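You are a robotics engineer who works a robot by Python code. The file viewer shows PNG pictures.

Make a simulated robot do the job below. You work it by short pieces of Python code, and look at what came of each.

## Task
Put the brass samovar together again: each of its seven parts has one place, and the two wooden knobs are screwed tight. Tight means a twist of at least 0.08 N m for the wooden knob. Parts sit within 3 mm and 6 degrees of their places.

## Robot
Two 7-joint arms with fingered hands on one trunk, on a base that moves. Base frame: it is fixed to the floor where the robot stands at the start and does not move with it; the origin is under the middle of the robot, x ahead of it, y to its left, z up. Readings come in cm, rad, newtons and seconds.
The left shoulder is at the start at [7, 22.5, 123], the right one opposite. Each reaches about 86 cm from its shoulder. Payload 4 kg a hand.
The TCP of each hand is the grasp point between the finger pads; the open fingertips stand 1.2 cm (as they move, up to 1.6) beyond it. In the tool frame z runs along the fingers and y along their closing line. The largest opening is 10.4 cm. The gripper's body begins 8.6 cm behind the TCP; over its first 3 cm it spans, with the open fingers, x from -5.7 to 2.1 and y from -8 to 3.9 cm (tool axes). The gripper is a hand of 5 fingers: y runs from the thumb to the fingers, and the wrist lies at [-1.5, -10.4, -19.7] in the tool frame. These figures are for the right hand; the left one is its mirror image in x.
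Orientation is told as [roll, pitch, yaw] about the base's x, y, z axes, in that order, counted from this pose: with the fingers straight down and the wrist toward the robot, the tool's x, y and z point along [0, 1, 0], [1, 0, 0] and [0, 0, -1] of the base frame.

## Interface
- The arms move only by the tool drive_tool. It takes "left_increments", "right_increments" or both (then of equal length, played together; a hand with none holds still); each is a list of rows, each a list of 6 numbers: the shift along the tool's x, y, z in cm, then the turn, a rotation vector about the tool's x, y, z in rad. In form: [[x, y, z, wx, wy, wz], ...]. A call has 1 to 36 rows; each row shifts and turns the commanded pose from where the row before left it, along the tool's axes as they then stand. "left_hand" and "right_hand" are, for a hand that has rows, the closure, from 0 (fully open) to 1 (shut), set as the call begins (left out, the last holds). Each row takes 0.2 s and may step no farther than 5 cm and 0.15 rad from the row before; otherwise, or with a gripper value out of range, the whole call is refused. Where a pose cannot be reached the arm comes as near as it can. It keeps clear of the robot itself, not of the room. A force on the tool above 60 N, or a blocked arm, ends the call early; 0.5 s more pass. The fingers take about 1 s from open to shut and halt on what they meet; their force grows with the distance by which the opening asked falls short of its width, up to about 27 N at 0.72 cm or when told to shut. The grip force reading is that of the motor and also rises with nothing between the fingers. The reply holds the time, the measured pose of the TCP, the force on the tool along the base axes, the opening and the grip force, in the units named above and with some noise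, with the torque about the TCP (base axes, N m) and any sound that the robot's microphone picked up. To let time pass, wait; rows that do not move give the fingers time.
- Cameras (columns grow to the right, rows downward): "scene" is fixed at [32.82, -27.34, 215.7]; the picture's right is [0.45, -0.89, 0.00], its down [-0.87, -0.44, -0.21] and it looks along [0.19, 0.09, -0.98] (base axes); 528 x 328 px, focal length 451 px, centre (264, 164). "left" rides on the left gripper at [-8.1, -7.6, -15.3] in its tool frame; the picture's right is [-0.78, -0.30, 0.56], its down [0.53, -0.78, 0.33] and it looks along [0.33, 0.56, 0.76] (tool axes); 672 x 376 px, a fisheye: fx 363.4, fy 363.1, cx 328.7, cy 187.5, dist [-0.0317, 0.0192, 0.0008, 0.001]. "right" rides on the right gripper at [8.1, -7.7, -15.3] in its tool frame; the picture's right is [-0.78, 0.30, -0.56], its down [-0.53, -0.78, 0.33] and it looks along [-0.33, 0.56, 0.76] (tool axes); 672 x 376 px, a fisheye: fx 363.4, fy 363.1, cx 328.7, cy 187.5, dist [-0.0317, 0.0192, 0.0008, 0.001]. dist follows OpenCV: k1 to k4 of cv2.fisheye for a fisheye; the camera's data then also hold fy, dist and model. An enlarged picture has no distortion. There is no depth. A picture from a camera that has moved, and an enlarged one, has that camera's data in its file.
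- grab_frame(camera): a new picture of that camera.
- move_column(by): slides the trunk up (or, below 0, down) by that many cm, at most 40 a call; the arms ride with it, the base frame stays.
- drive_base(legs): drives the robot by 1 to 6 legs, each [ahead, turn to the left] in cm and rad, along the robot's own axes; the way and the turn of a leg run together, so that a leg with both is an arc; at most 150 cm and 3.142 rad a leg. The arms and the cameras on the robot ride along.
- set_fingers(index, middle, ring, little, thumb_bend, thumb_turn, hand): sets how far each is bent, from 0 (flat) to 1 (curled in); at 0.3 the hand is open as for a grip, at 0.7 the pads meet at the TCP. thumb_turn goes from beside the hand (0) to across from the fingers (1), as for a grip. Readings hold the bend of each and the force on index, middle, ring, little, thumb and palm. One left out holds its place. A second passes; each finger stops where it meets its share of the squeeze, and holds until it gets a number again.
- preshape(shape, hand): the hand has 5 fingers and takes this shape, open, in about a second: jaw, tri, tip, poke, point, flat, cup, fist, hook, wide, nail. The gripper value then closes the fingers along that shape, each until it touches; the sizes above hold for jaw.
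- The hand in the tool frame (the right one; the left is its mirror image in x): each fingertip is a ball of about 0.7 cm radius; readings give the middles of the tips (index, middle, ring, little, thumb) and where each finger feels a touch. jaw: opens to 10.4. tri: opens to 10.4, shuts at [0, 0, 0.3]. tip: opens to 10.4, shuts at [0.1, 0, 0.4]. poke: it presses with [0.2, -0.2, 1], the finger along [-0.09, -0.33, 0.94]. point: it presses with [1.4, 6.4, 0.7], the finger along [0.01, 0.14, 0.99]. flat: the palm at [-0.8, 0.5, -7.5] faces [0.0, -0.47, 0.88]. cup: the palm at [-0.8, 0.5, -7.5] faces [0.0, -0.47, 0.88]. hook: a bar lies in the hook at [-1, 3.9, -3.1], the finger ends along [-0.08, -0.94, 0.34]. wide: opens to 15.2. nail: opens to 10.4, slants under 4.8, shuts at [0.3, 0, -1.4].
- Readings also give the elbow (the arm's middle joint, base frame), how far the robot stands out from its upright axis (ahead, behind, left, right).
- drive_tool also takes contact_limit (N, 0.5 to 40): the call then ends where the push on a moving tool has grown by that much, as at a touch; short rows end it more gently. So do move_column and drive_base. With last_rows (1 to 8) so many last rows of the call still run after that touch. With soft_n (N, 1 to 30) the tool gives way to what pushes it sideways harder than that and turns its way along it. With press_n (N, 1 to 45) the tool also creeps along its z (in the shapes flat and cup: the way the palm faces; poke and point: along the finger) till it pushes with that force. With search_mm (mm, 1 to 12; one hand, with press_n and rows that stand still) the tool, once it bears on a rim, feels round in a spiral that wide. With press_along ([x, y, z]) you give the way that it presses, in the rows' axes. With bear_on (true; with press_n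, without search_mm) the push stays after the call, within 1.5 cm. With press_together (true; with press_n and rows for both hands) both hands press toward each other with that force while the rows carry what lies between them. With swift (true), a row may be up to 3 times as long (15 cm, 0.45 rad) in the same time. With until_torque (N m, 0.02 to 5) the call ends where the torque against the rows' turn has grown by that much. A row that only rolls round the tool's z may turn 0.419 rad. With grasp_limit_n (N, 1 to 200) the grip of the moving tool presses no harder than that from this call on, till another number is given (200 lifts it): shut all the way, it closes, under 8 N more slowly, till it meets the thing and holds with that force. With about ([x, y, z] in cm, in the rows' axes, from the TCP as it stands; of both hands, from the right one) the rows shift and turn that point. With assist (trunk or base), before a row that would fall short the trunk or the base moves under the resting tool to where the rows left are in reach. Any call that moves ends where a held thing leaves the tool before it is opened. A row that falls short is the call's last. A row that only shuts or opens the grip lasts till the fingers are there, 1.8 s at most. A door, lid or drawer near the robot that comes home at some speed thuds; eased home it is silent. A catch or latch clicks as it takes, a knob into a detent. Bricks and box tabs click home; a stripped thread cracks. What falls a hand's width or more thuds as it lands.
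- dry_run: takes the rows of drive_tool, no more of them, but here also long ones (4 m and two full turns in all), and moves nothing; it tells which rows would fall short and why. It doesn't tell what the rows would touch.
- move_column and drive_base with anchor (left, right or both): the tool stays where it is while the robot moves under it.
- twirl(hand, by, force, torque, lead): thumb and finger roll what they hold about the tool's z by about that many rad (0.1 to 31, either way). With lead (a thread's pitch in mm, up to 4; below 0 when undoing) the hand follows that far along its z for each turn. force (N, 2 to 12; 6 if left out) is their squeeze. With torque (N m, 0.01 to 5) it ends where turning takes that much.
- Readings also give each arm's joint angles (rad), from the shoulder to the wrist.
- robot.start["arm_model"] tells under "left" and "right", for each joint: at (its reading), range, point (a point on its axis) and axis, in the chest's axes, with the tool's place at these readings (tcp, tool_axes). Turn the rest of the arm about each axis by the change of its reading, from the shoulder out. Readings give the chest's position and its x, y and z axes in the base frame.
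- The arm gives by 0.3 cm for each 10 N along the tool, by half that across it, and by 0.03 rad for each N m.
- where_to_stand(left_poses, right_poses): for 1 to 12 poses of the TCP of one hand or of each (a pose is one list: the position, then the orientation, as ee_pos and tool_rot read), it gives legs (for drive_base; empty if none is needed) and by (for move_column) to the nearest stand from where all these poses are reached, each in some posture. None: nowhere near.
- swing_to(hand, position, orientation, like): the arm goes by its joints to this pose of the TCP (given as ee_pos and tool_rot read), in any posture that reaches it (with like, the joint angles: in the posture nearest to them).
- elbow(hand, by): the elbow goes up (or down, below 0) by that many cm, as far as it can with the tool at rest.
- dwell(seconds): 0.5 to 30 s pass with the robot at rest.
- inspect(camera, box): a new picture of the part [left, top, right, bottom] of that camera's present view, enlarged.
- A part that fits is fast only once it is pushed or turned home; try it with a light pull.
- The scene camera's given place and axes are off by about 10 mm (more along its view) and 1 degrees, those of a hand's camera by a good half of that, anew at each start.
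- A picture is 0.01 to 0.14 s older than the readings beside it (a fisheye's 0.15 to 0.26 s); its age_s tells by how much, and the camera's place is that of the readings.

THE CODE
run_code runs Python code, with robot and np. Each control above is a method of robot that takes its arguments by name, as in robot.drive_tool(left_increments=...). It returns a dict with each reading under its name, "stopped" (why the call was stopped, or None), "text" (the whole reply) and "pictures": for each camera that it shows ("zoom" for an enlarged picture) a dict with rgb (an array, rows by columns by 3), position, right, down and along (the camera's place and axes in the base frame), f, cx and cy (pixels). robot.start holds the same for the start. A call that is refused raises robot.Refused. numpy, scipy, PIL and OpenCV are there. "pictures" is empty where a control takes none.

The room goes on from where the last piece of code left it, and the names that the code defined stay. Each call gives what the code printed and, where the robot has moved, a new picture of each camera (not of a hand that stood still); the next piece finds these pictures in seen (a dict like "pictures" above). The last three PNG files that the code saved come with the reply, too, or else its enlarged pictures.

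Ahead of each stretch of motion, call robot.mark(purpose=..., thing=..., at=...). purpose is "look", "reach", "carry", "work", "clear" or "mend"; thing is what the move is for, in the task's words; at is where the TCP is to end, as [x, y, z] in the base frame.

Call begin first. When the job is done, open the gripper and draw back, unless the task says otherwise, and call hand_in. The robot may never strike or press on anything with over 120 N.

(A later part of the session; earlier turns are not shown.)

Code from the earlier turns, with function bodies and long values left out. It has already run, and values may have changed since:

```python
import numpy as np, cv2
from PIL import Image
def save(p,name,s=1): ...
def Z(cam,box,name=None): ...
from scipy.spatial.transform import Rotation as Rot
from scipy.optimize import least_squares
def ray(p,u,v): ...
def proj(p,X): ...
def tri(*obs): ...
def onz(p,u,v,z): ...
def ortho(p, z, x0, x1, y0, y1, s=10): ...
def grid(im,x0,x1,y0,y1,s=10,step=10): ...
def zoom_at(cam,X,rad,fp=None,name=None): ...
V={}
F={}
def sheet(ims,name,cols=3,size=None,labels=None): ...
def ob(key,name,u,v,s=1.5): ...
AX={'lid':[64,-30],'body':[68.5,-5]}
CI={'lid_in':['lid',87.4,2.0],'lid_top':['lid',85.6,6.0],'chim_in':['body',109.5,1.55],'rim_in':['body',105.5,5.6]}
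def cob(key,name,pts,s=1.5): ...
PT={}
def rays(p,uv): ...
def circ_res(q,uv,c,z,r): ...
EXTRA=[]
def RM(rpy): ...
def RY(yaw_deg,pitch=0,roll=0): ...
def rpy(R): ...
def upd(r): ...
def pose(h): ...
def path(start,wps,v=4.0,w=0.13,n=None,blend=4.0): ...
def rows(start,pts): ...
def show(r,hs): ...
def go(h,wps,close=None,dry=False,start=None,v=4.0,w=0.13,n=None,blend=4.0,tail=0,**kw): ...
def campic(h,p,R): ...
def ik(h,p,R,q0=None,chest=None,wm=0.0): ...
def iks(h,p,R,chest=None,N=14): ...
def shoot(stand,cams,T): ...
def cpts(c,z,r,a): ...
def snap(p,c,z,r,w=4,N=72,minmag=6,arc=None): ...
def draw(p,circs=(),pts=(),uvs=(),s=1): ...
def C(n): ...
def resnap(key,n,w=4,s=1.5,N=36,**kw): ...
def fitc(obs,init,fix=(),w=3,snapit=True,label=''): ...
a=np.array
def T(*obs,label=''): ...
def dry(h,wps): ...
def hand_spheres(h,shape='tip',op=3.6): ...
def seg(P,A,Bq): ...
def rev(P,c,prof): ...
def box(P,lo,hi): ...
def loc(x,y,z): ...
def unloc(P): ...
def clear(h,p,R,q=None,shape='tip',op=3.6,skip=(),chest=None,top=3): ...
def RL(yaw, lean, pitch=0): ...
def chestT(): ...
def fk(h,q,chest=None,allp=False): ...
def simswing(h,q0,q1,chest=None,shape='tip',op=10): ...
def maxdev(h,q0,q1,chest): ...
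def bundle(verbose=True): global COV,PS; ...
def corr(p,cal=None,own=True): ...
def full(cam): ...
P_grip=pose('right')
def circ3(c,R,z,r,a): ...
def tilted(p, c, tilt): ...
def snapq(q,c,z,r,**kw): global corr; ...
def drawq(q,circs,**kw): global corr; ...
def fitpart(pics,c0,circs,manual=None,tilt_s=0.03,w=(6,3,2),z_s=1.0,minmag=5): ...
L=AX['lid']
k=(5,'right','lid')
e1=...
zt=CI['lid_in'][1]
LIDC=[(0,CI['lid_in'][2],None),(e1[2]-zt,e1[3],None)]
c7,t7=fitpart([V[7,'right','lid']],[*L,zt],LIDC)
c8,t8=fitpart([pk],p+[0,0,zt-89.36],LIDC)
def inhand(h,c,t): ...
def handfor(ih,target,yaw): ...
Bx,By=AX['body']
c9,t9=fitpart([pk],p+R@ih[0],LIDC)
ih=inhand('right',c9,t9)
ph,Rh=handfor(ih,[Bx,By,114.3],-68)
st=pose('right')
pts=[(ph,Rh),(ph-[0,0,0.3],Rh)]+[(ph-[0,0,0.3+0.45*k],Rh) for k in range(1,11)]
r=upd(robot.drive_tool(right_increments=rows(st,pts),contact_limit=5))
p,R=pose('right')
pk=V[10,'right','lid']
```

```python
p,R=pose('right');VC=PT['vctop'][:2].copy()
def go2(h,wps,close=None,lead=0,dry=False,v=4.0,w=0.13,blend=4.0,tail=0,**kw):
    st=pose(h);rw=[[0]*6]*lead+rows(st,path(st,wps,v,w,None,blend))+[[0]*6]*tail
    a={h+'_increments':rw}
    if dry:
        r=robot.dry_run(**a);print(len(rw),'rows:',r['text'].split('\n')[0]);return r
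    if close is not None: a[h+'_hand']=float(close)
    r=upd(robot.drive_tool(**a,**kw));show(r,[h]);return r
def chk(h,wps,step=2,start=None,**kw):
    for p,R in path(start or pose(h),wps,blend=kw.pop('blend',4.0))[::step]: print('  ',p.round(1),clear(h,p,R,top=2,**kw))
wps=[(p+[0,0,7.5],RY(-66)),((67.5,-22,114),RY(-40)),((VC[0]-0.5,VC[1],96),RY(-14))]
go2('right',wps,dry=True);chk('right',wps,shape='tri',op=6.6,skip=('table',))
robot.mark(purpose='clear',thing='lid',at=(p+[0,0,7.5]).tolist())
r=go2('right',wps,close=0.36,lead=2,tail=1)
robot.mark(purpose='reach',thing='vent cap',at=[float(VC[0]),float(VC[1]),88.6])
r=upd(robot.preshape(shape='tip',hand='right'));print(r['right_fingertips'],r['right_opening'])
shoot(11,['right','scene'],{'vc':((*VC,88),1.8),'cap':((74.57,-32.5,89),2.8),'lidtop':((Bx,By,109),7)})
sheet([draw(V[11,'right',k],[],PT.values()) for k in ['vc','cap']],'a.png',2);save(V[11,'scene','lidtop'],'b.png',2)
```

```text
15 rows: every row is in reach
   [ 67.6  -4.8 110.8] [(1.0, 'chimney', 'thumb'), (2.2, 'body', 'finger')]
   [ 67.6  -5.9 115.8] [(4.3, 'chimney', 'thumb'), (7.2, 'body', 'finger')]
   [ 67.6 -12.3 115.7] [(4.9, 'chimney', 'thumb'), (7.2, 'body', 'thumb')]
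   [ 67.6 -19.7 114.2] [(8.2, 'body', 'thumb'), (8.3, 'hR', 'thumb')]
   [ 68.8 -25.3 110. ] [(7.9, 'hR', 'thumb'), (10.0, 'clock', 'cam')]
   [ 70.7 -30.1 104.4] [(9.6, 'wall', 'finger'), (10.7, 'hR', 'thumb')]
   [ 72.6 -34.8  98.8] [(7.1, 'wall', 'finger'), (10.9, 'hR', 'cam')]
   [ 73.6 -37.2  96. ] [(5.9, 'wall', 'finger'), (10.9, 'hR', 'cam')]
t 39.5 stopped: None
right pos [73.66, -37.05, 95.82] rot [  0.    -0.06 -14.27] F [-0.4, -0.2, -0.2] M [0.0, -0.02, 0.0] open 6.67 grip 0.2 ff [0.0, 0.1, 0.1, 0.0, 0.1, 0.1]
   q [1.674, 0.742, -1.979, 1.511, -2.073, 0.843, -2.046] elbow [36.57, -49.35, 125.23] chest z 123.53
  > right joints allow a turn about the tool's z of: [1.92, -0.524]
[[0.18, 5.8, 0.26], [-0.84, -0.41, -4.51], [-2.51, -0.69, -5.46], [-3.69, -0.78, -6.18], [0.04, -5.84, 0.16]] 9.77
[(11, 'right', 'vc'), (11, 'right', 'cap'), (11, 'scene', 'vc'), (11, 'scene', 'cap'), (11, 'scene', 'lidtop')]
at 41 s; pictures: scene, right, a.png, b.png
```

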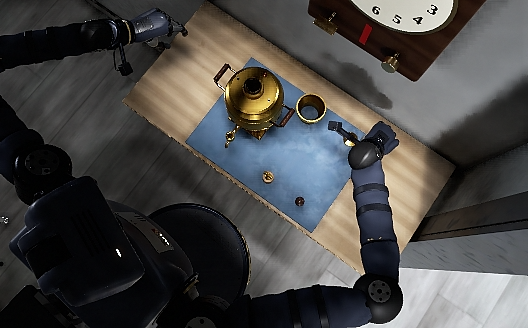

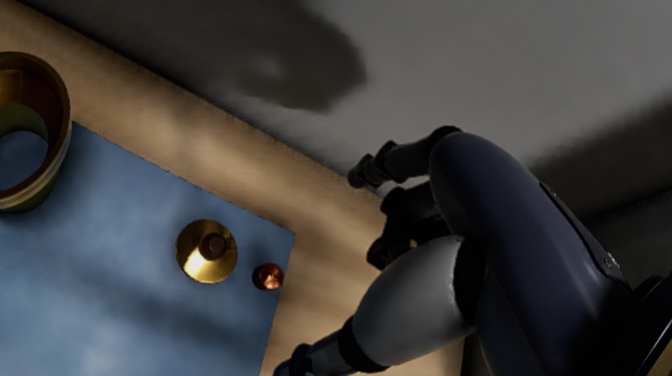

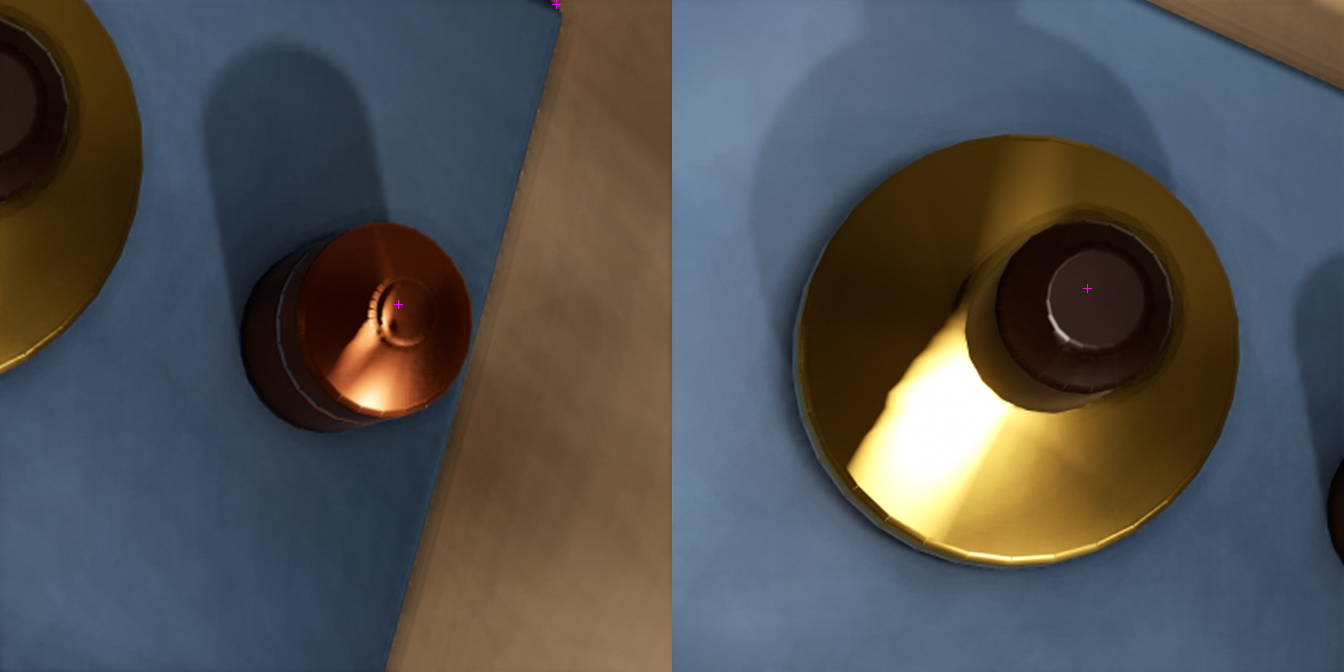

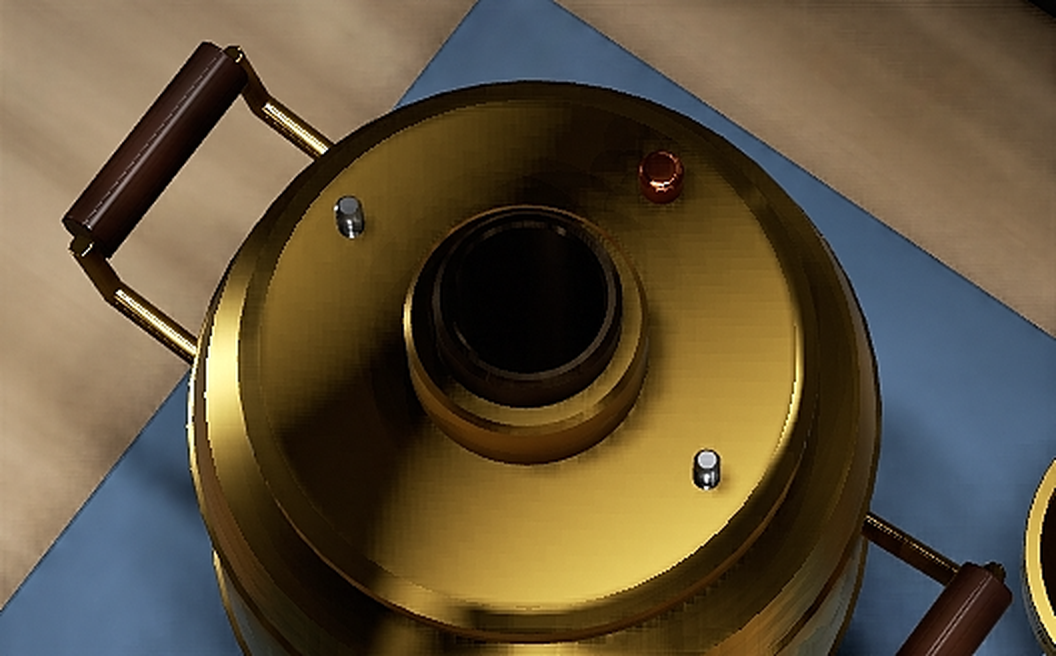

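```python
POSE_S=np.array([.0012]*3+[.04]*3)
ob((11,'right','vc'),'vctop',407,312,3);ob((11,'right','cap'),'captop',1096-672,298,2)
AX['vc']=list(PT['vctop'][:2]);CI['vc_sh']=['vc',88.6,0.87]
cob((11,'right','vc'),'vc_sh',[(298,310),(378,223),(471,322),(385,415),(325,245),(445,385)],2)
cob((5,'right','cap'),'vc_sh',a([(1001,465),(1038,415),(1093,490),(1058,537)])-[672,0],2)
AX['cap']=list(PT['captop'][:2]);CI['cap_rim']=['cap',88.4,2.08]
cob((11,'right','cap'),'cap_rim',a([(802,350),(1020,135),(1238,350),(1015,560)])-[672,0],3)
cob((5,'right','cap'),'cap_rim',a([(715,215),(805,101),(954,275),(862,381)])-[672,0],3)
cob((1,'left','cap'),'cap_rim',a([(210,1105),(375,1003),(563,1112),(390,1211)])-[0,672],3)
EXTRA.append(lambda cal,pt,ax,ci:np.concatenate([(ax['vc']-pt['vctop'][:2])/0.02,(ax['cap']-pt['captop'][:2])/0.02]))
bundle(1)
k=(11,'right','vc');Vc=AX['vc']
fitc([(k,[(278,325),(300,392),(345,421),(292,270)])],[*Vc,88.2,.87],fix=(0,1),snapit=False,label='vc band low')
fitc([(k,[(241,345),(270,408),(325,433),(262,280)])],[*Vc,87.2,.82],fix=(0,1),snapit=False,label='vc foot')
fitc([((5,'right','cap'),a([(941,490),(965,535),(1000,552)])-[672,0])],[*Vc,87.2,.82],fix=(0,1),snapit=False,label='vc foot')
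sc=corr(V[11,'scene','lidtop']);dz=110.05-CI['lid_in'][1]
SL=onz(sc,348/2,205/2,PT['studF'][2]+dz);SR=onz(sc,707/2,460/2,PT['studF'][2]+dz);VN=onz(sc,661/2,168/2,PT['vent'][2]+dz)
print(SL,SR,VN,(SL+SR)/2,np.linalg.norm(SL-SR),np.degrees(np.arctan2(*(SL-SR)[[1,0]])),np.linalg.norm(VN[:2]-AX['body']))
print('right cam',onz(corr(V[10,'right','lid']),863-672,92,VN[2]),onz(corr(V[10,'right','lid']),805-672,477,SL[2]),onz(corr(V[10,'right','lid']),1149-672,186,SL[2]))
fitc([((6,'right','lid'),[(162,92),(190,121),(170,113)])],[*PT['vent'][:2],88,.5],fix=(0,1),snapit=False,label='nipple foot')
fitc([((6,'right','lid'),[(186,80),(203,66),(219,82),(202,95)])],[*PT['vent'],.35],fix=(0,1),snapit=False,label='nipple top')
fitc([((6,'right','lid'),[(103,474),(122,493),(115,454)])],[*PT['studN'][:2],88,.3],fix=(0,1),snapit=False,label='stud foot')
```

```text
cost 120.9 n 1240
scene [-0.002 -0.007 -0.032 -0.354  0.186  1.016] +- [0.002 0.002 0.002 0.23  0.233 0.281]
left [-0.012  0.007 -0.001 -0.166 -0.346 -0.133] +- [0.002 0.002 0.002 0.156 0.109 0.184]
right [ 0.001 -0.007 -0.004  0.016 -0.455  0.5  ] +- [0.001 0.001 0.002 0.135 0.096 0.18 ]
c_fl [83.475  5.371 87.155] +- [0.089 0.071 0.225]
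c_fr [ 78.019 -39.222  87.156] +- [0.068 0.062 0.227]
c_nl [50.76   9.307 87.157] +- [0.094 0.093 0.232]
captop [ 74.535 -32.546  90.458] +- [0.054 0.05  0.231]
keyAF [ 53.352 -17.122  94.224] +- [0.057 0.06  0.234]
keyAN [ 52.779 -17.051  94.217] +- [0.057 0.06  0.233]
keyLF [ 53.525 -15.732  93.033] +- [0.058 0.06  0.234]
keyRF [ 53.191 -18.505  92.988] +- [0.056 0.06  0.234]
studF [ 67.741 -29.223  89.048] +- [0.057 0.051 0.233]
studN [ 58.159 -28.751  89.069] +- [0.053 0.055 0.233]
vctop [ 74.012 -37.164  89.013] +- [0.06  0.054 0.235]
vent [ 63.173 -24.169  88.802] +- [0.055 0.051 0.235]
body [67.683 -4.729] +- [0.058 0.053]
cap [ 74.538 -32.556] +- [0.055 0.051]
crown [ 75.614 -18.502] +- [0.049 0.047]
knob1 [ 51.198 -28.13 ] +- [0.057 0.065]
knob2 [78.766 -0.158] +- [0.071 0.062]
lid [ 62.951 -28.995] +- [0.051 0.051]
tap [56.539 -3.383] +- [0.067 0.064]
vc [ 74.016 -37.159] +- [0.059 0.056]
cap_rim [88.345  2.084] +- [0.235 0.013]
chim_in [111.022   1.683] +- [0.232 0.005]
crown_in [93.84   3.843] +- [0.229 0.006]
k1_top [89.878  1.296] +- [0.224 0.012]
k2_top [89.89   1.295] +- [0.219 0.011]
lid_in [89.948  2.052] +- [0.229 0.004]
rim_in [107.274   5.591] +- [0.232 0.009]
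tap_top [98.033  1.186] +- [0.24  0.012]
vc_sh [88.62   0.885] +- [0.237 0.008]
('left', 0) [-0.4  0.6 -0.2] mrad [ 0.001 -0.011 -0.003]
('left', 1) [ 2.4 -1.1  0.5] mrad [ 0.058  0.124 -0.202]
('left', 3) [-0.2 -0.2  0.1] mrad [-0.004  0.006  0.005]
('right', 0) [ 1.2 -0.2  0.4] mrad [-0.03  -0.017 -0.017]
('right', 1) [-1.9 -1.6 -1.8] mrad [-0.011  0.071 -0.151]
('right', 4) [-1.3  0.8 -1.1] mrad [0.009 0.032 0.011]
('right', 5) [0.9 0.1 0.6] mrad [ 0.08  -0.032 -0.034]
('right', 6) [-0.2 -0.3 -0.2] mrad [-0.023  0.021  0.028]
('right', 8) [-0.5 -0.   0.3] mrad [-0.004  0.008  0.042]
('right', 11) [ 0.2 -0.3  0.1] mrad [-0.012 -0.018 -0.02 ]
('right', 0, 'captop', array([3. , 0.2]))
('left', 0, 'keyAF', array([2.7, 1.4]))
('left', 1, 'keyAF', array([-2.7,  0.9]))
('right', 1, 'keyRF', array([-0.8, -2.8]))
vc band low [ 74.016 -37.159  88.264   0.94 ] rms 1.26 n 4
vc foot [ 74.016 -37.159  87.334   0.922] rms 2.15 n 4
vc foot [ 74.016 -37.159  87.263   0.891] rms 1.48 n 3
[ 68.311   0.119 109.149] [ 66.975  -9.416 109.149] [ 72.395  -5.312 108.903] [ 67.643  -4.649 109.149] 9.62881684273365 82.01952943563667 4.748105435937109
right cam [ 72.424  -5.244 108.903] [ 68.354   0.065 109.149] [ 67.029  -9.336 109.149]
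nipple foot [ 63.173 -24.169  88.019   0.505] rms 0.72 n 3
nipple top [ 63.173 -24.169  88.82    0.314] rms 1.39 n 4
stud foot [ 58.159 -28.751  88.044   0.304] rms 0.54 n 3
at 41 s; pictures: none, as the robot has not moved
```

```python
Vc=AX['vc'];Rg=RY(-14)
g=np.array([*Vc,88.62])-Rg@np.array([0.05,-0.08,0])
robot.mark(purpose='reach',thing='vent cap',at=g.tolist())
r=go2('right',[(g+[0,0,3.5],Rg),(g,Rg)],close=0.68,v=1.6,blend=1,tail=1);print(g,r['right_fingertips'])
shoot(12,['right'],{'vc':((*Vc,88.2),3)})
VCC=[(0,CI['vc_sh'][2],None)]
pk=V[12,'right','vc'];c,t=fitpart([pk],[*Vc,CI['vc_sh'][1]],VCC,tilt_s=0.0005,w=(16,6,3),z_s=0.002)
p,R=pose('right');print('in hand',R.T@(c-p))
tips=p+np.array(r['right_fingertips'])@R.T
Image.fromarray(draw(pk,[(c[:2],c[2],CI['vc_sh'][2])],tips,s=1.5)).save('a.png')
```

```text
t 42.8 stopped: None
right pos [74.01, -37.31, 88.42] rot [ -0.06   0.06 -13.81] F [-0.2, 0.0, -0.1] M [0.0, -0.01, 0.01] open 3.26 grip 0.0 ff [0.0, 0.0, 0.0, 0.0, 0.1, 0.0]
   q [1.541, 0.686, -2.016, 1.408, -2.182, 0.723, -1.97] elbow [37.98, -48.17, 121.97] chest z 123.55
  > right joints allow a turn about the tool's z of: [1.745, -0.349]
[ 74.082 -37.227  88.62 ] [[0.0, 2.25, 0.47], [-0.87, -0.37, -4.73], [-2.51, -0.69, -5.46], [-3.63, -0.71, -6.07], [0.03, -2.46, 0.3]]
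[(12, 'right', 'vc')]
part at [ 73.956 -37.181  88.62 ] tilt deg [-0.001  0.001] rms 0.77 n 48 sd [0.003 0.003 0.002] [0.029 0.029]
in hand [ 0.112 -0.084 -0.2  ]
at 43 s; pictures: scene, right, a.png
```

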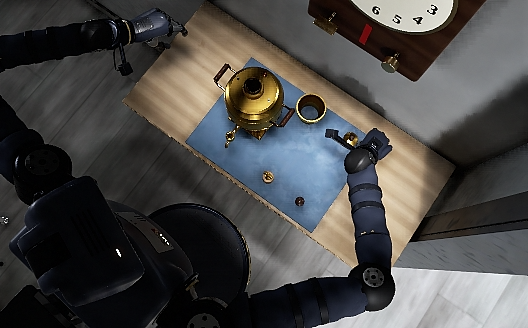

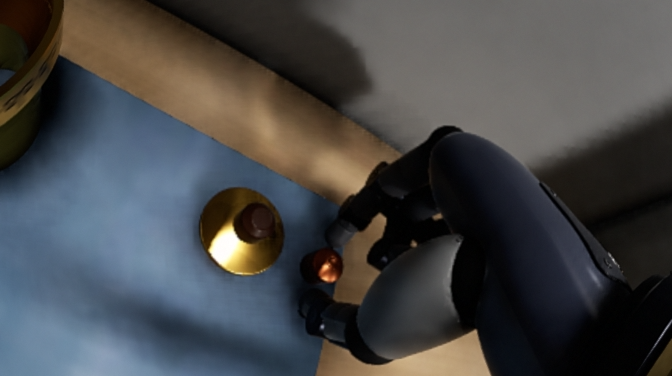

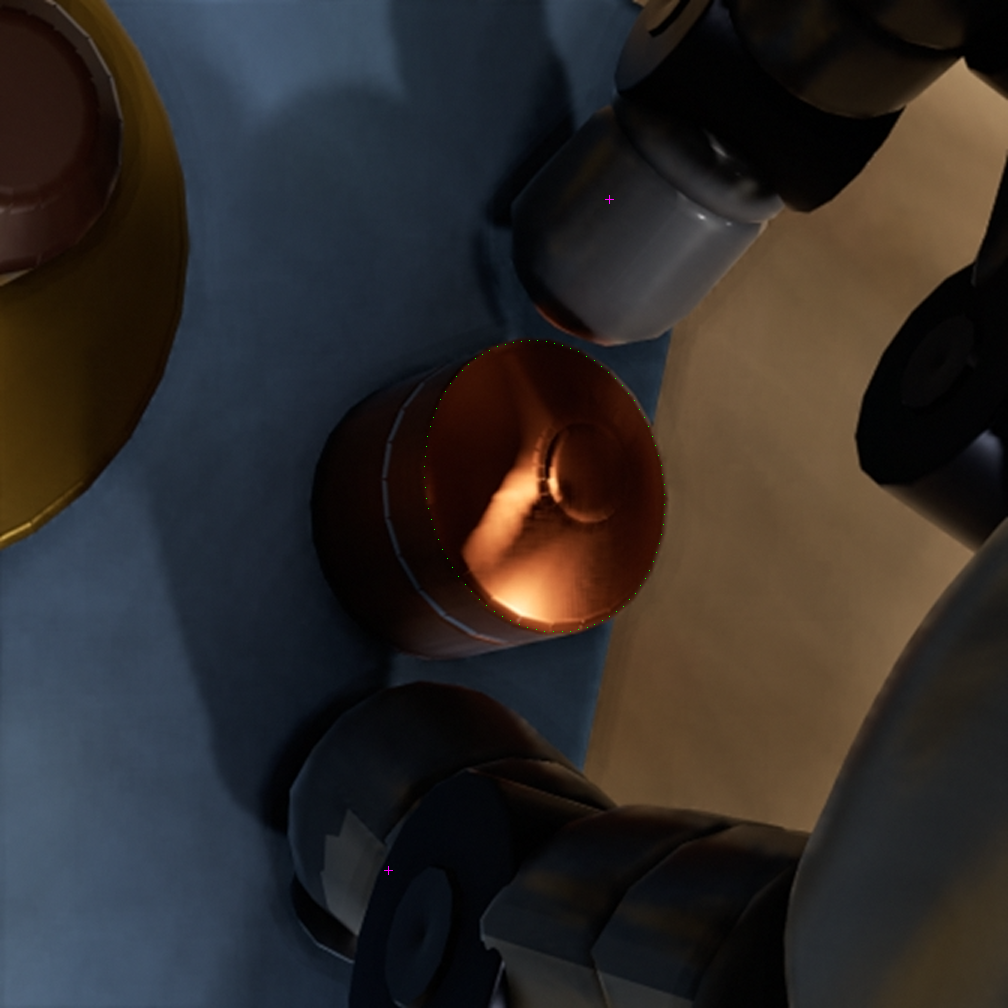

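```python
r=upd(robot.drive_tool(right_increments=[[0.08,0,-0.15,0,0,0]]+[[0]*6]*4,right_hand=1.0,grasp_limit_n=6));show(r,['right']);print(r['right_fingertips'])
shoot(13,['right'],{'vc':((*Vc,88.2),2.2)})
pk=V[13,'right','vc'];c,t=fitpart([pk],[*Vc,CI['vc_sh'][1]],VCC,tilt_s=0.0005,w=(16,6,3),z_s=0.002)
p,R=pose('right');print('in hand',R.T@(c-p))
Image.fromarray(draw(pk,[(c[:2],c[2],CI['vc_sh'][2]),(c[:2],88.25,0.9),(c[:2],87.2,0.85)],s=1.5)).save('a.png')
```

```text
t 44.3 stopped: None
right pos [73.97, -37.15, 88.76] rot [ -0.06   0.06 -13.92] F [0.6, 0.3, 0.0] M [-0.03, 0.0, 0.03] open 1.52 grip 5.8 ff [5.6, 0.0, 0.1, 0.0, 5.5, 0.0]
   q [1.545, 0.684, -2.014, 1.412, -2.18, 0.728, -1.97] elbow [38.63, -48.09, 122.0] chest z 123.55
  > right joints allow a turn about the tool's z of: [1.745, -0.349]
[[0.09, 1.38, 0.41], [-0.85, -0.25, -5.01], [-2.5, -0.72, -5.77], [-3.54, -0.84, -6.46], [-0.06, -1.37, 0.32]]
[(13, 'right', 'vc')]
part at [ 74.043 -37.18   88.62 ] tilt deg [-0.006  0.002] rms 1.35 n 44 sd [0.003 0.003 0.002] [0.029 0.029]
in hand [-0.011  0.078  0.14 ]
at 44 s; pictures: scene, right, a.png
```

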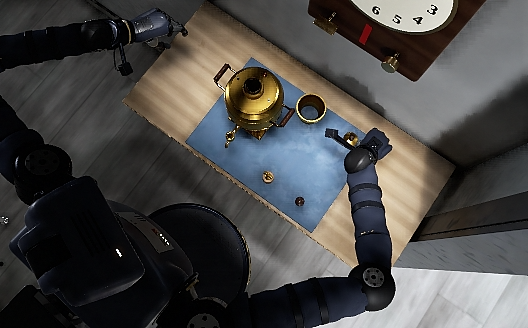

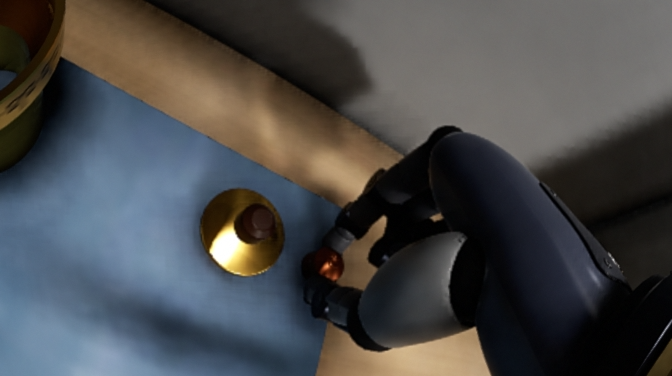

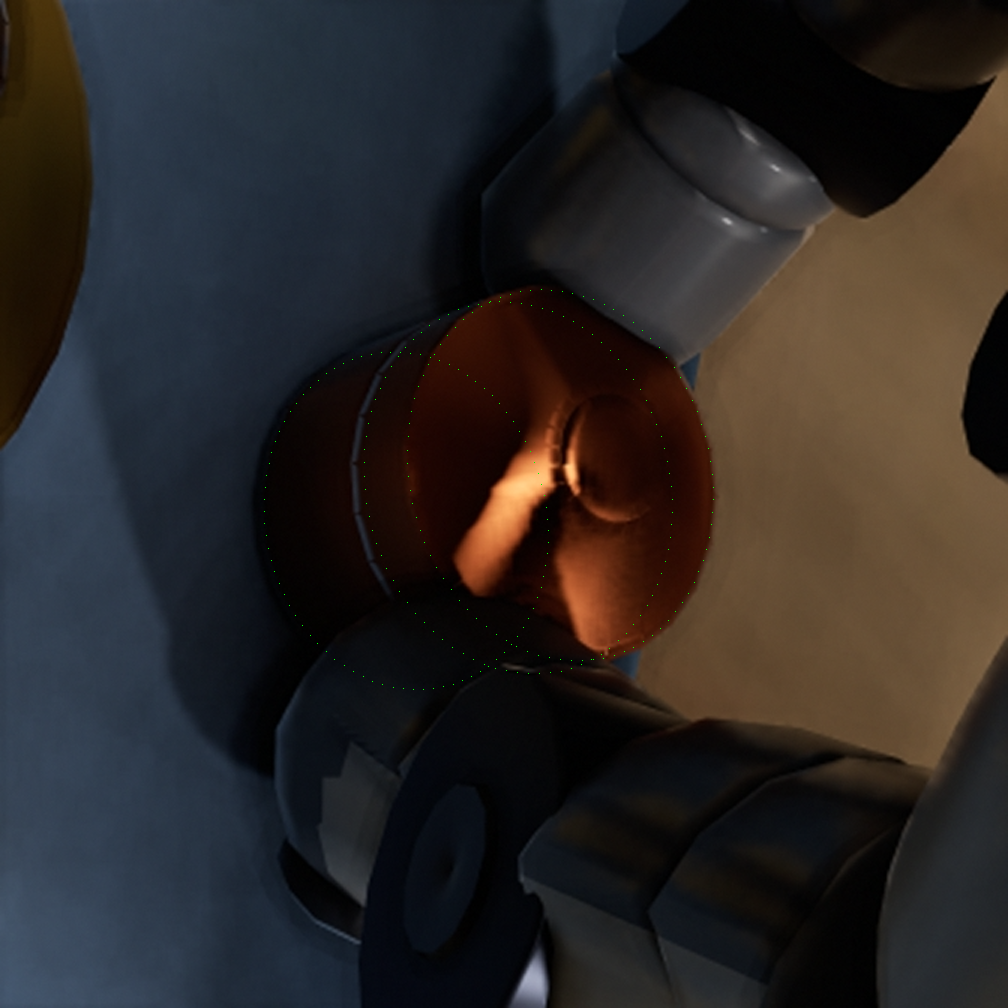

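```python
print('\n'.join(l for l in r['text'].split('\n') if l.startswith('right')))
p,R=pose('right');VN=np.array([72.41,-5.27,108.9])
wps=[(p+[0,0,4],RY(-14)),((72,-30,106),RY(-28)),((71.5,-16,115),RY(-55)),((VN[0],VN[1]-0.3,114),RY(-68)),((VN[0],VN[1],111.6),RY(-68))]
go2('right',wps,dry=True);chk('right',wps,op=1.8,skip=('table',))
dry('right',wps+[((VN[0],VN[1],109.4),RY(-68))])
print(clear('right',[VN[0],VN[1],109.6],RY(-68),op=2.6))
```

```text
right_ee_pos: [73.97, -37.15, 88.76]
right_tool_rot: [-0.001, 0.001, -0.243]
right_wrist_force: [0.6, 0.3, 0.0]
right_mean force: [-0.15, 0.03, 0.36]
right_moment: [-0.03, 0.0, 0.03]
right_opening: 1.52
right_grip_force: 5.8
right_shape: tip
right_bend: [0.64, 0.95, 0.97, 0.98, 0.65, 1.0]
right_finger forces: [5.6, 0.0, 0.1, 0.0, 5.5, 0.0]
right_fingertips: [[0.09, 1.38, 0.41], [-0.85, -0.25, -5.01], [-2.5, -0.72, -5.77], [-3.54, -0.84, -6.46], [-0.06, -1.37, 0.32]]
right_touch: [[0.13, 0.91, 0.31], -, -, -, [0.1, -0.76, 0.3]]
right_joint angles: [1.545, 0.684, -2.014, 1.412, -2.18, 0.728, -1.97]
right_elbow: [38.63, -48.09, 122.0]
right joints allow a turn about the tool's z of: [1.745, -0.349]
15 rows: every row is in reach
   [ 74.  -37.2  90. ] [(6.9, 'wall', 'finger'), (8.4, 'hR', 'cam')]
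   [ 73.5 -35.5  95.8] [(7.5, 'wall', 'finger'), (9.2, 'hR', 'cam')]
   [ 72.5 -32.  102.4] [(9.0, 'wall', 'finger'), (11.9, 'clock', 'cam')]
   [ 71.9 -27.2 107.8] [(8.0, 'clock', 'cam'), (9.4, 'hR', 'thumb')]
   [ 71.7 -20.9 111.9] [(5.6, 'clock', 'cam'), (7.0, 'hR', 'thumb')]
   [ 71.7 -14.3 114.6] [(6.0, 'clock', 'palm'), (6.5, 'body', 'thumb')]
   [ 72.3  -7.3 113.7] [(2.7, 'chimney', 'thumb'), (5.1, 'body', 'finger')]
   [ 72.4  -5.3 111.6] [(1.6, 'chimney', 'thumb'), (3.0, 'body', 'finger')]
every row is in reach
right fingertips at the last pose, as now bent (base frame): [[72.9, -6.7, 109.1], [71.4, -5.5, 114.5], [69.7, -5.7, 115.4], [68.7, -6.1, 116.0], [71.8, -4.1, 109.2]]
[(0.8, 'chimney', 'thumb'), (1.0, 'body', 'finger'), (7.9, 'hL', 'thumb')]
at 44 s; pictures: scene
```

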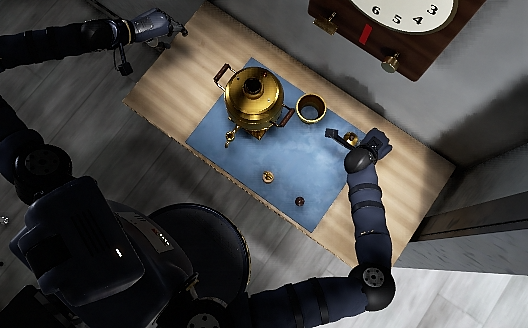

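```python
YV=-73
wps=[(p+[0,0,4],RY(-14)),((70,-31,105),RY(-28)),((68.8,-17,114.5),RY(-55)),((VN[0],VN[1]-0.5,114),RY(YV)),((VN[0],VN[1],112.7),RY(YV))]
rr=dry('right',wps+[((VN[0],VN[1],109.4),RY(YV))])
if 'every row' in rr['text']:
    robot.mark(purpose='carry',thing='vent cap',at=[72.4,-5.3,109.7])
    r=go2('right',wps,v=3.3,blend=3,tail=2);print(r['right_fingertips'],r['right_touch'])
    p,R=pose('right')
    shoot(14,['right'],{'vc':(p-[0,0,1.8],3),'lid':((Bx+1,By,109),7)})
    sheet([draw(V[14,'right',k],[C('chim_in')],[VN,SL,SR]) for k in ['vc','lid']],'a.png',2)
```

```text
every row is in reach
right fingertips at the last pose, as now bent (base frame): [[72.8, -6.7, 109.1], [71.4, -5.4, 114.5], [69.7, -5.5, 115.4], [68.6, -5.7, 116.0], [71.9, -4.1, 109.2]]
t 48.2 stopped: None
right pos [72.21, -5.47, 112.8] rot [  0.29   0.06 -72.77] F [0.0, 0.4, 0.6] M [0.0, -0.01, 0.0] open 1.34 grip 5.6 ff [5.6, 0.0, 0.0, 0.0, 5.5, 0.0]
   q [1.874, -0.251, -1.761, 0.927, -1.717, 1.906, -1.021] elbow [47.79, -19.69, 132.53] chest z 123.53
  > right joints allow a turn about the tool's z of: [0.175, -1.92]
[[0.07, 1.41, 0.43], [-0.89, -0.17, -5.8], [-2.53, -0.38, -6.67], [-3.63, -0.51, -7.14], [0.11, -1.42, 0.3]] [[0.02, 0.92, 0.39], None, None, None, [0.06, -0.81, 0.3]]
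[(14, 'right', 'vc'), (14, 'right', 'lid')]
at 48 s; pictures: scene, right, a.png
```

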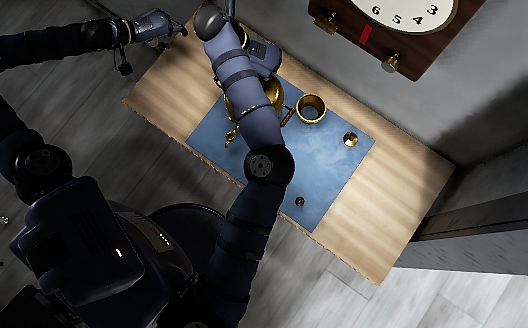

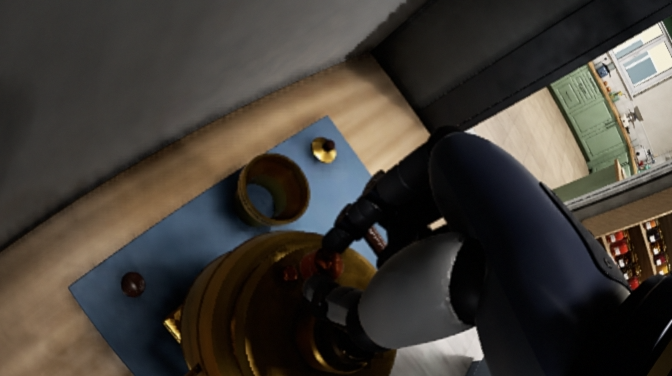

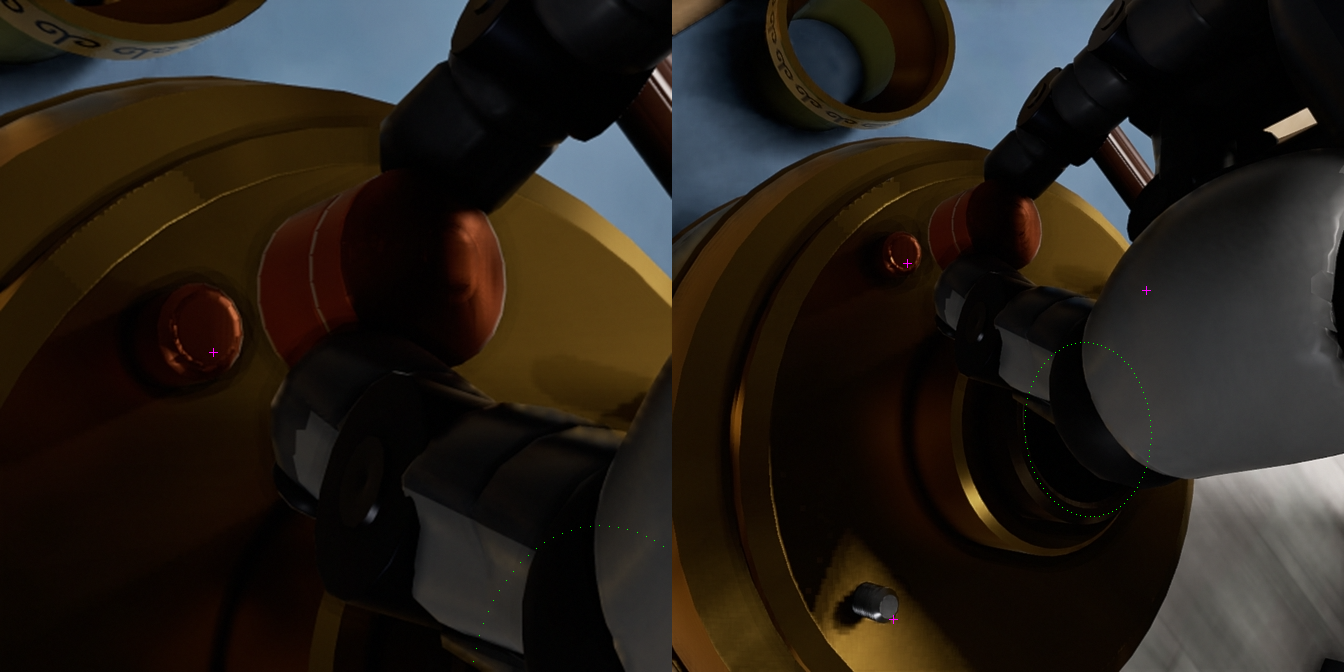

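```python
old=V[14,'right','vc']
r=upd(robot.dwell(seconds=0.5));show(r,['right'])
p,R=pose('right')
shoot(14,['right'],{'vc':(p-[0,0,1.6],2.3),'lid':((Bx+1,By,109),7),'cap':((74.5,-32.5,89),3),'knob2':((78.7,-.15,89),3)})
print(old['position'],V[14,'right','vc']['position'])
def gam(im,g=0.6): return (255*(im/255.)**g).astype(np.uint8)
Image.fromarray(gam(draw(V[14,'right','vc'],[],[VN],s=1.5))).save('a.png')
sheet([gam(draw(V[14,'right',k],[C('chim_in'),C('cap_rim'),C('k2_top'),C('crown_in'),(AX['body'],108.0,5.8)],[VN,SL,SR,PT['captop']])) for k in ['lid','cap','knob2']],'b.png',2)
```

```text
t 48.7 stopped: None
right pos [72.21, -5.46, 112.83] rot [  0.29   0.06 -72.77] F [-0.3, -0.1, -0.1] M [-0.02, 0.01, 0.02] open 1.34 grip 5.9 ff [5.4, 0.0, 0.0, 0.1, 5.5, 0.0]
   q [1.876, -0.25, -1.761, 0.929, -1.717, 1.906, -1.021] elbow [47.73, -20.0, 132.46] chest z 123.53
[(14, 'right', 'vc'), (14, 'right', 'lid'), (14, 'right', 'cap'), (14, 'right', 'knob2')]
[ 77.79   4.14 128.03] [ 77.77   4.14 128.07]
at 49 s; pictures: scene, a.png, b.png
```

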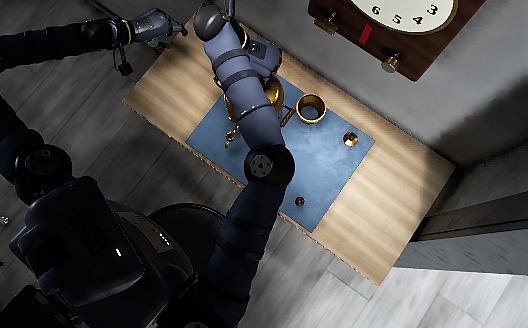

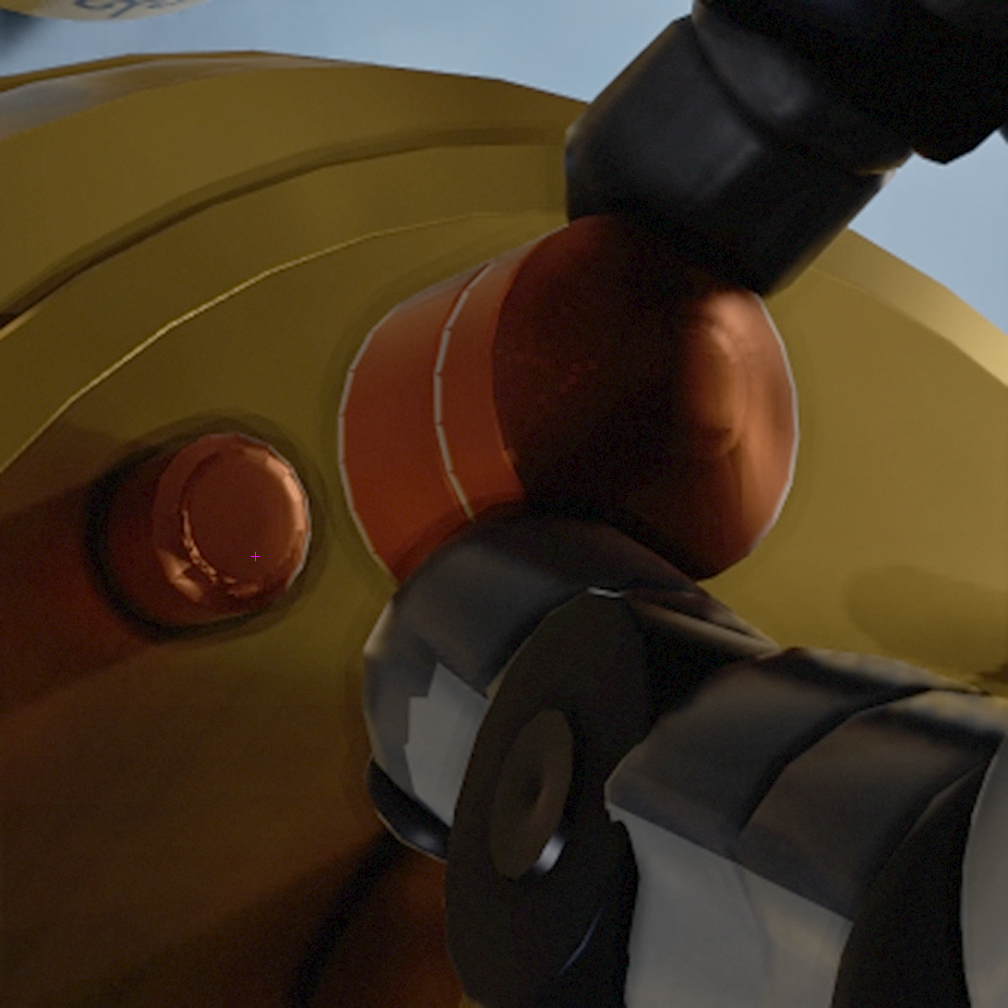

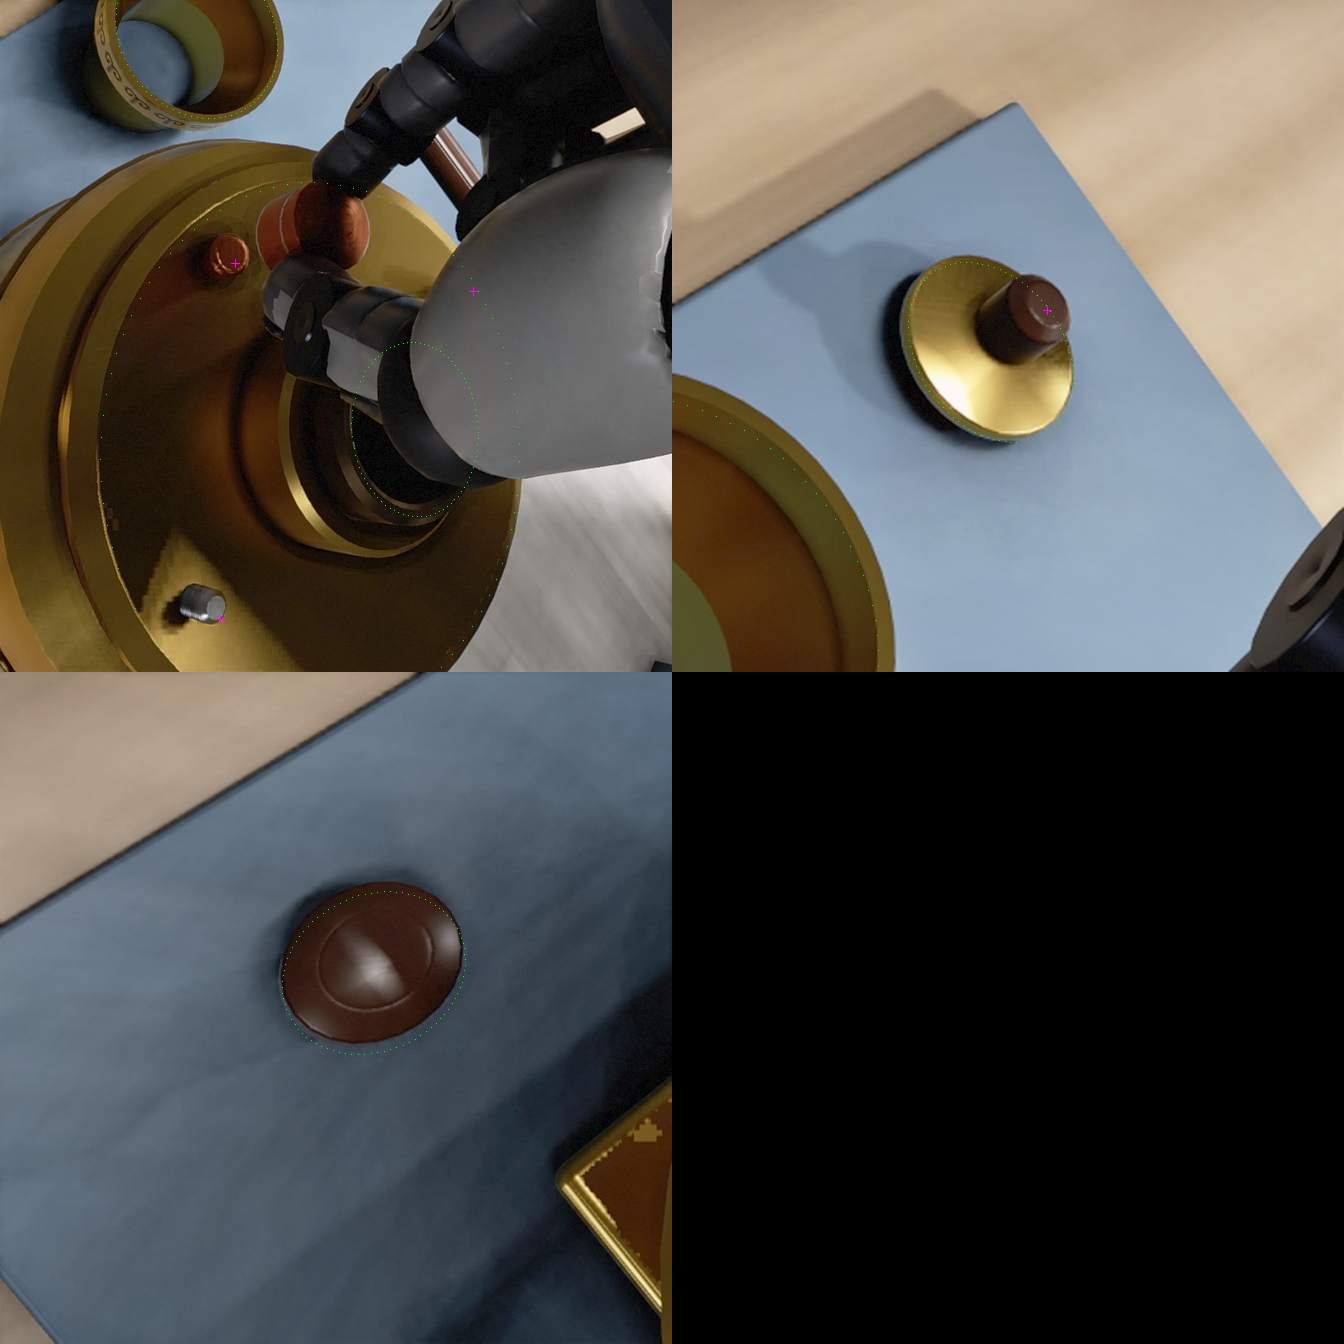

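```python
pk=V[12,'right','vc'];c12,_=fitpart([pk],[*Vc,CI['vc_sh'][1]],VCC,tilt_s=0.0005,w=(16,6,3),z_s=0.002)
b1=fitc([(pk,a([(385,470),(415,580),(490,638),(412,390)])/1.5)],[*c12[:2],88.2,.9],fix=(0,1),snapit=False,label='band low')
b2=fitc([(pk,a([(311,510),(360,628),(430,660),(345,412)])/1.5)],[*c12[:2],87.2,.9],fix=(0,1),snapit=False,label='foot')
z0=c12[2];rs=CI['vc_sh'][2]
pk=V[14,'right','vc'];p,R=pose('right')
man=[(pk,0,rs,a([(493,380),(797,420),(700,578),(560,228),(765,295),(525,495)])/1.5),(pk,b1[2]-z0,b1[3],a([(437,400),(470,517),(485,267)])/1.5),(pk,b2[2]-z0,b2[3],a([(341,430),(390,575),(375,330)])/1.5)]
VC3=[(0,rs,None),(b1[2]-z0,b1[3],None),(b2[2]-z0,b2[3],None)]
c14,t14=fitpart([pk],p-[0,0,0.14],VC3,manual=man,tilt_s=0.5,w=(),z_s=0.05)
n14=Rot.from_rotvec([*t14,0]).apply([0,0,1]);print('in hand',R.T@(c14-p),R.T@n14)
nip=onz(corr(pk),243/1.5,515/1.5,108.9);print('nipple',nip)
im=gam(drawq(tilted(pk,c14,t14),[((0,0),z,r) for z,r,_ in VC3],s=1.5));Image.fromarray(im).save('a.png')
Image.fromarray(gam(draw(pk,[(nip[:2],108.9,.315),(nip[:2],108.72,.5),(nip[:2],108.1,.5)],s=1.5))).save('b.png')
```

```text
part at [ 73.956 -37.181  88.62 ] tilt deg [-0.001  0.001] rms 0.77 n 48 sd [0.003 0.003 0.002] [0.029 0.029]
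band low [ 73.956 -37.181  88.195   0.905] rms 1.22 n 4
foot [ 73.956 -37.181  87.258   0.9  ] rms 0.48 n 4
part at [ 72.544  -5.463 112.826] tilt deg [2.64  1.657] rms 1.73 n 15 sd [0.017 0.027 0.05 ] [0.464 0.462]
in hand [0.318 0.102 0.006] [ 0.019  0.052 -0.998]
nipple [ 72.614  -5.388 108.9  ]
at 49 s; pictures: a.png, b.png
```

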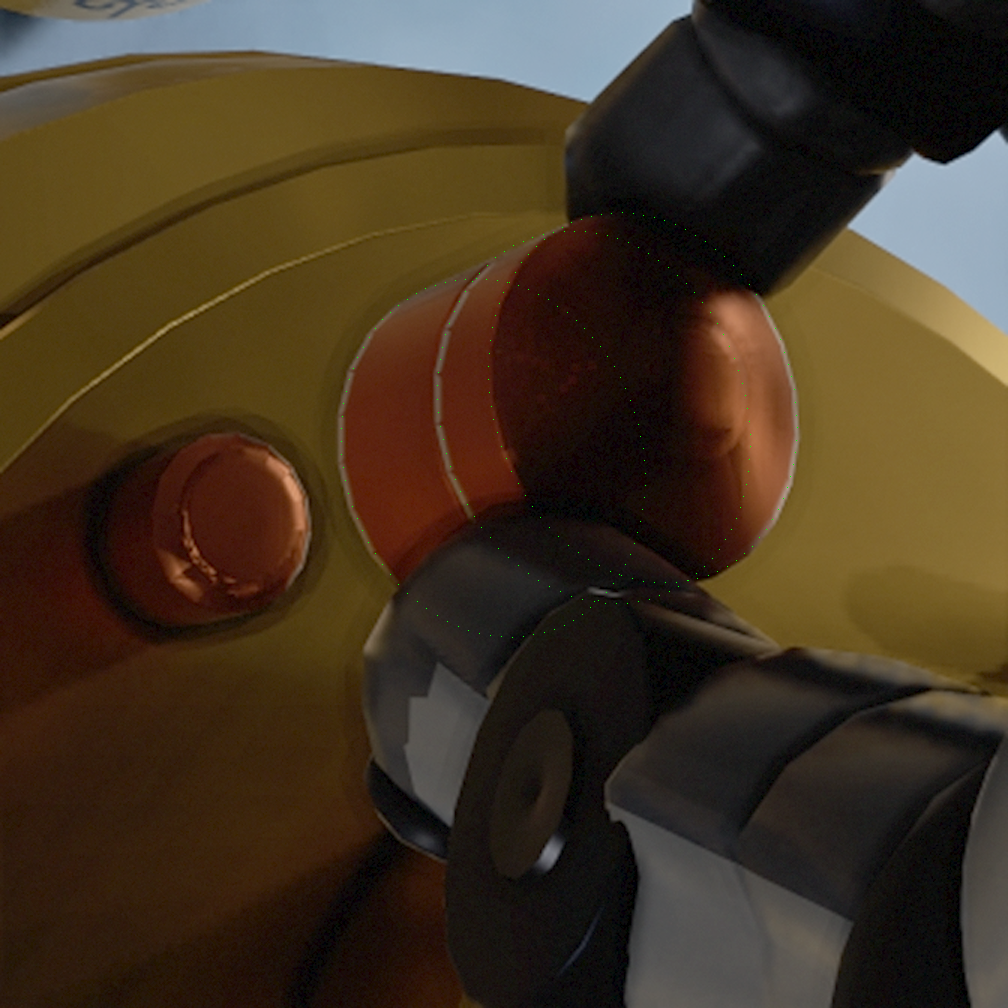

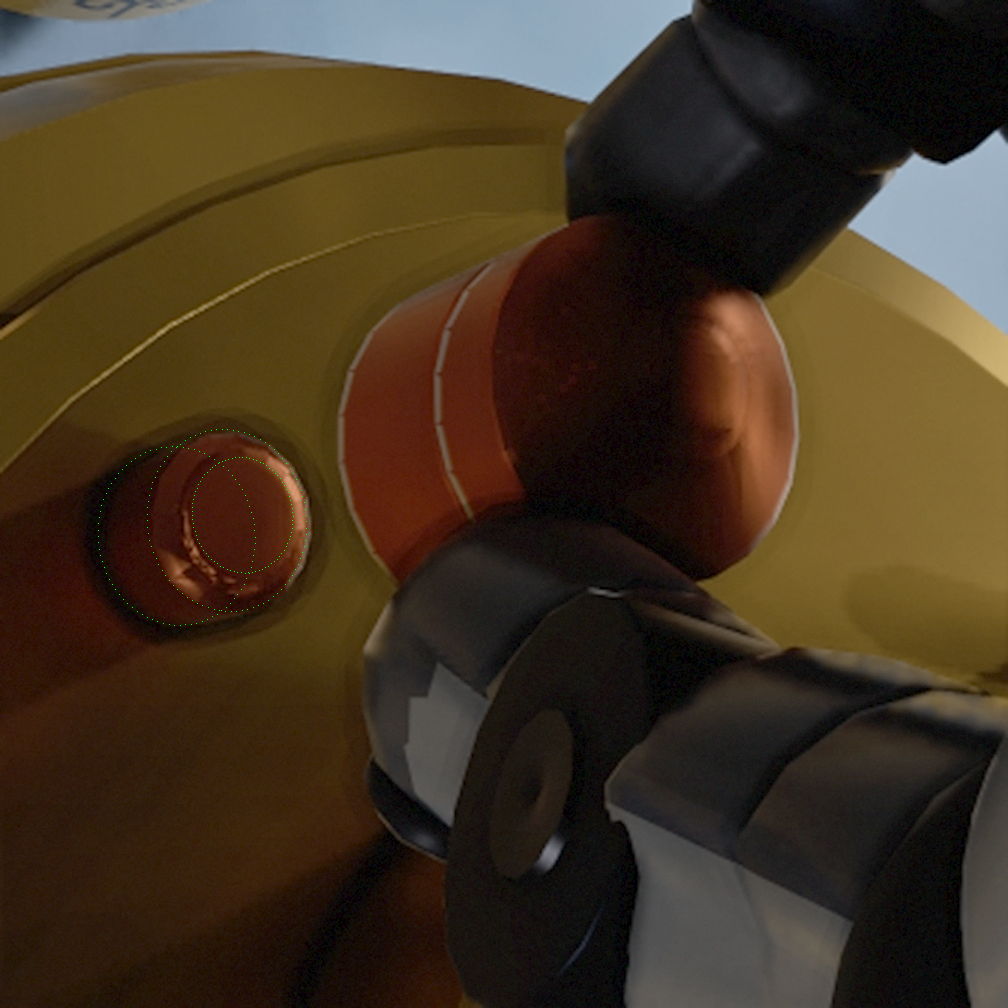

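```python
def rewarp(p,ref):
    # show zoom picture p with the pixel geometry of ref (same camera)
    s=ref['f']/p['f'];M=np.array([[s,0,ref['cx']-s*p['cx']],[0,s,ref['cy']-s*p['cy']]])
    return cv2.warpAffine(p['rgb'],M,ref['rgb'].shape[1::-1])
sheet([gam(rewarp(V[13,'right','vc'],pk)),gam(pk['rgb'])],'a.png',2)
def toolframe(p,h='right'):
    # nominal camera mount from the start readings
    f=F[0,h];p0=np.array(robot.start[h+'_ee_pos']);Q0=RM(robot.start[h+'_tool_rot'])
    q=dict(p);q['position']=Q0.T@(f['position']-p0)
    for k in ['right','down','along']: q[k]=Q0.T@f[k]
    q['stand']=-1
    return corr(q)
for key,(u,v) in [((13,'right','vc'),(561/1.5,473/1.5)),((14,'right','vc'),(645/1.5,398/1.5))]:
    q=toolframe(V[key]);o,d=ray(q,u,v);print(key,V[key]['f'],[ (o+d*(z-o[2])/d[2]).round(2) for z in (-0.1,0.14,0.3)])
print(F[0,'right']['position'],V[13,'right','vc']['position'],V[14,'right','vc']['position'])
```

```text
(13, 'right', 'vc') 2506.8 [array([ 0.15, -0.03, -0.1 ]), array([0.02, 0.08, 0.14]), array([-0.07,  0.15,  0.3 ])]
(14, 'right', 'vc') 2506.8 [array([ 0.18, -0.01, -0.1 ]), array([0.05, 0.1 , 0.14]), array([-0.03,  0.17,  0.3 ])]
[ 30.59 -20.98 142.98] [ 68.52 -27.54 103.94] [ 77.77   4.14 128.07]
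at 49 s; pictures: a.png
```

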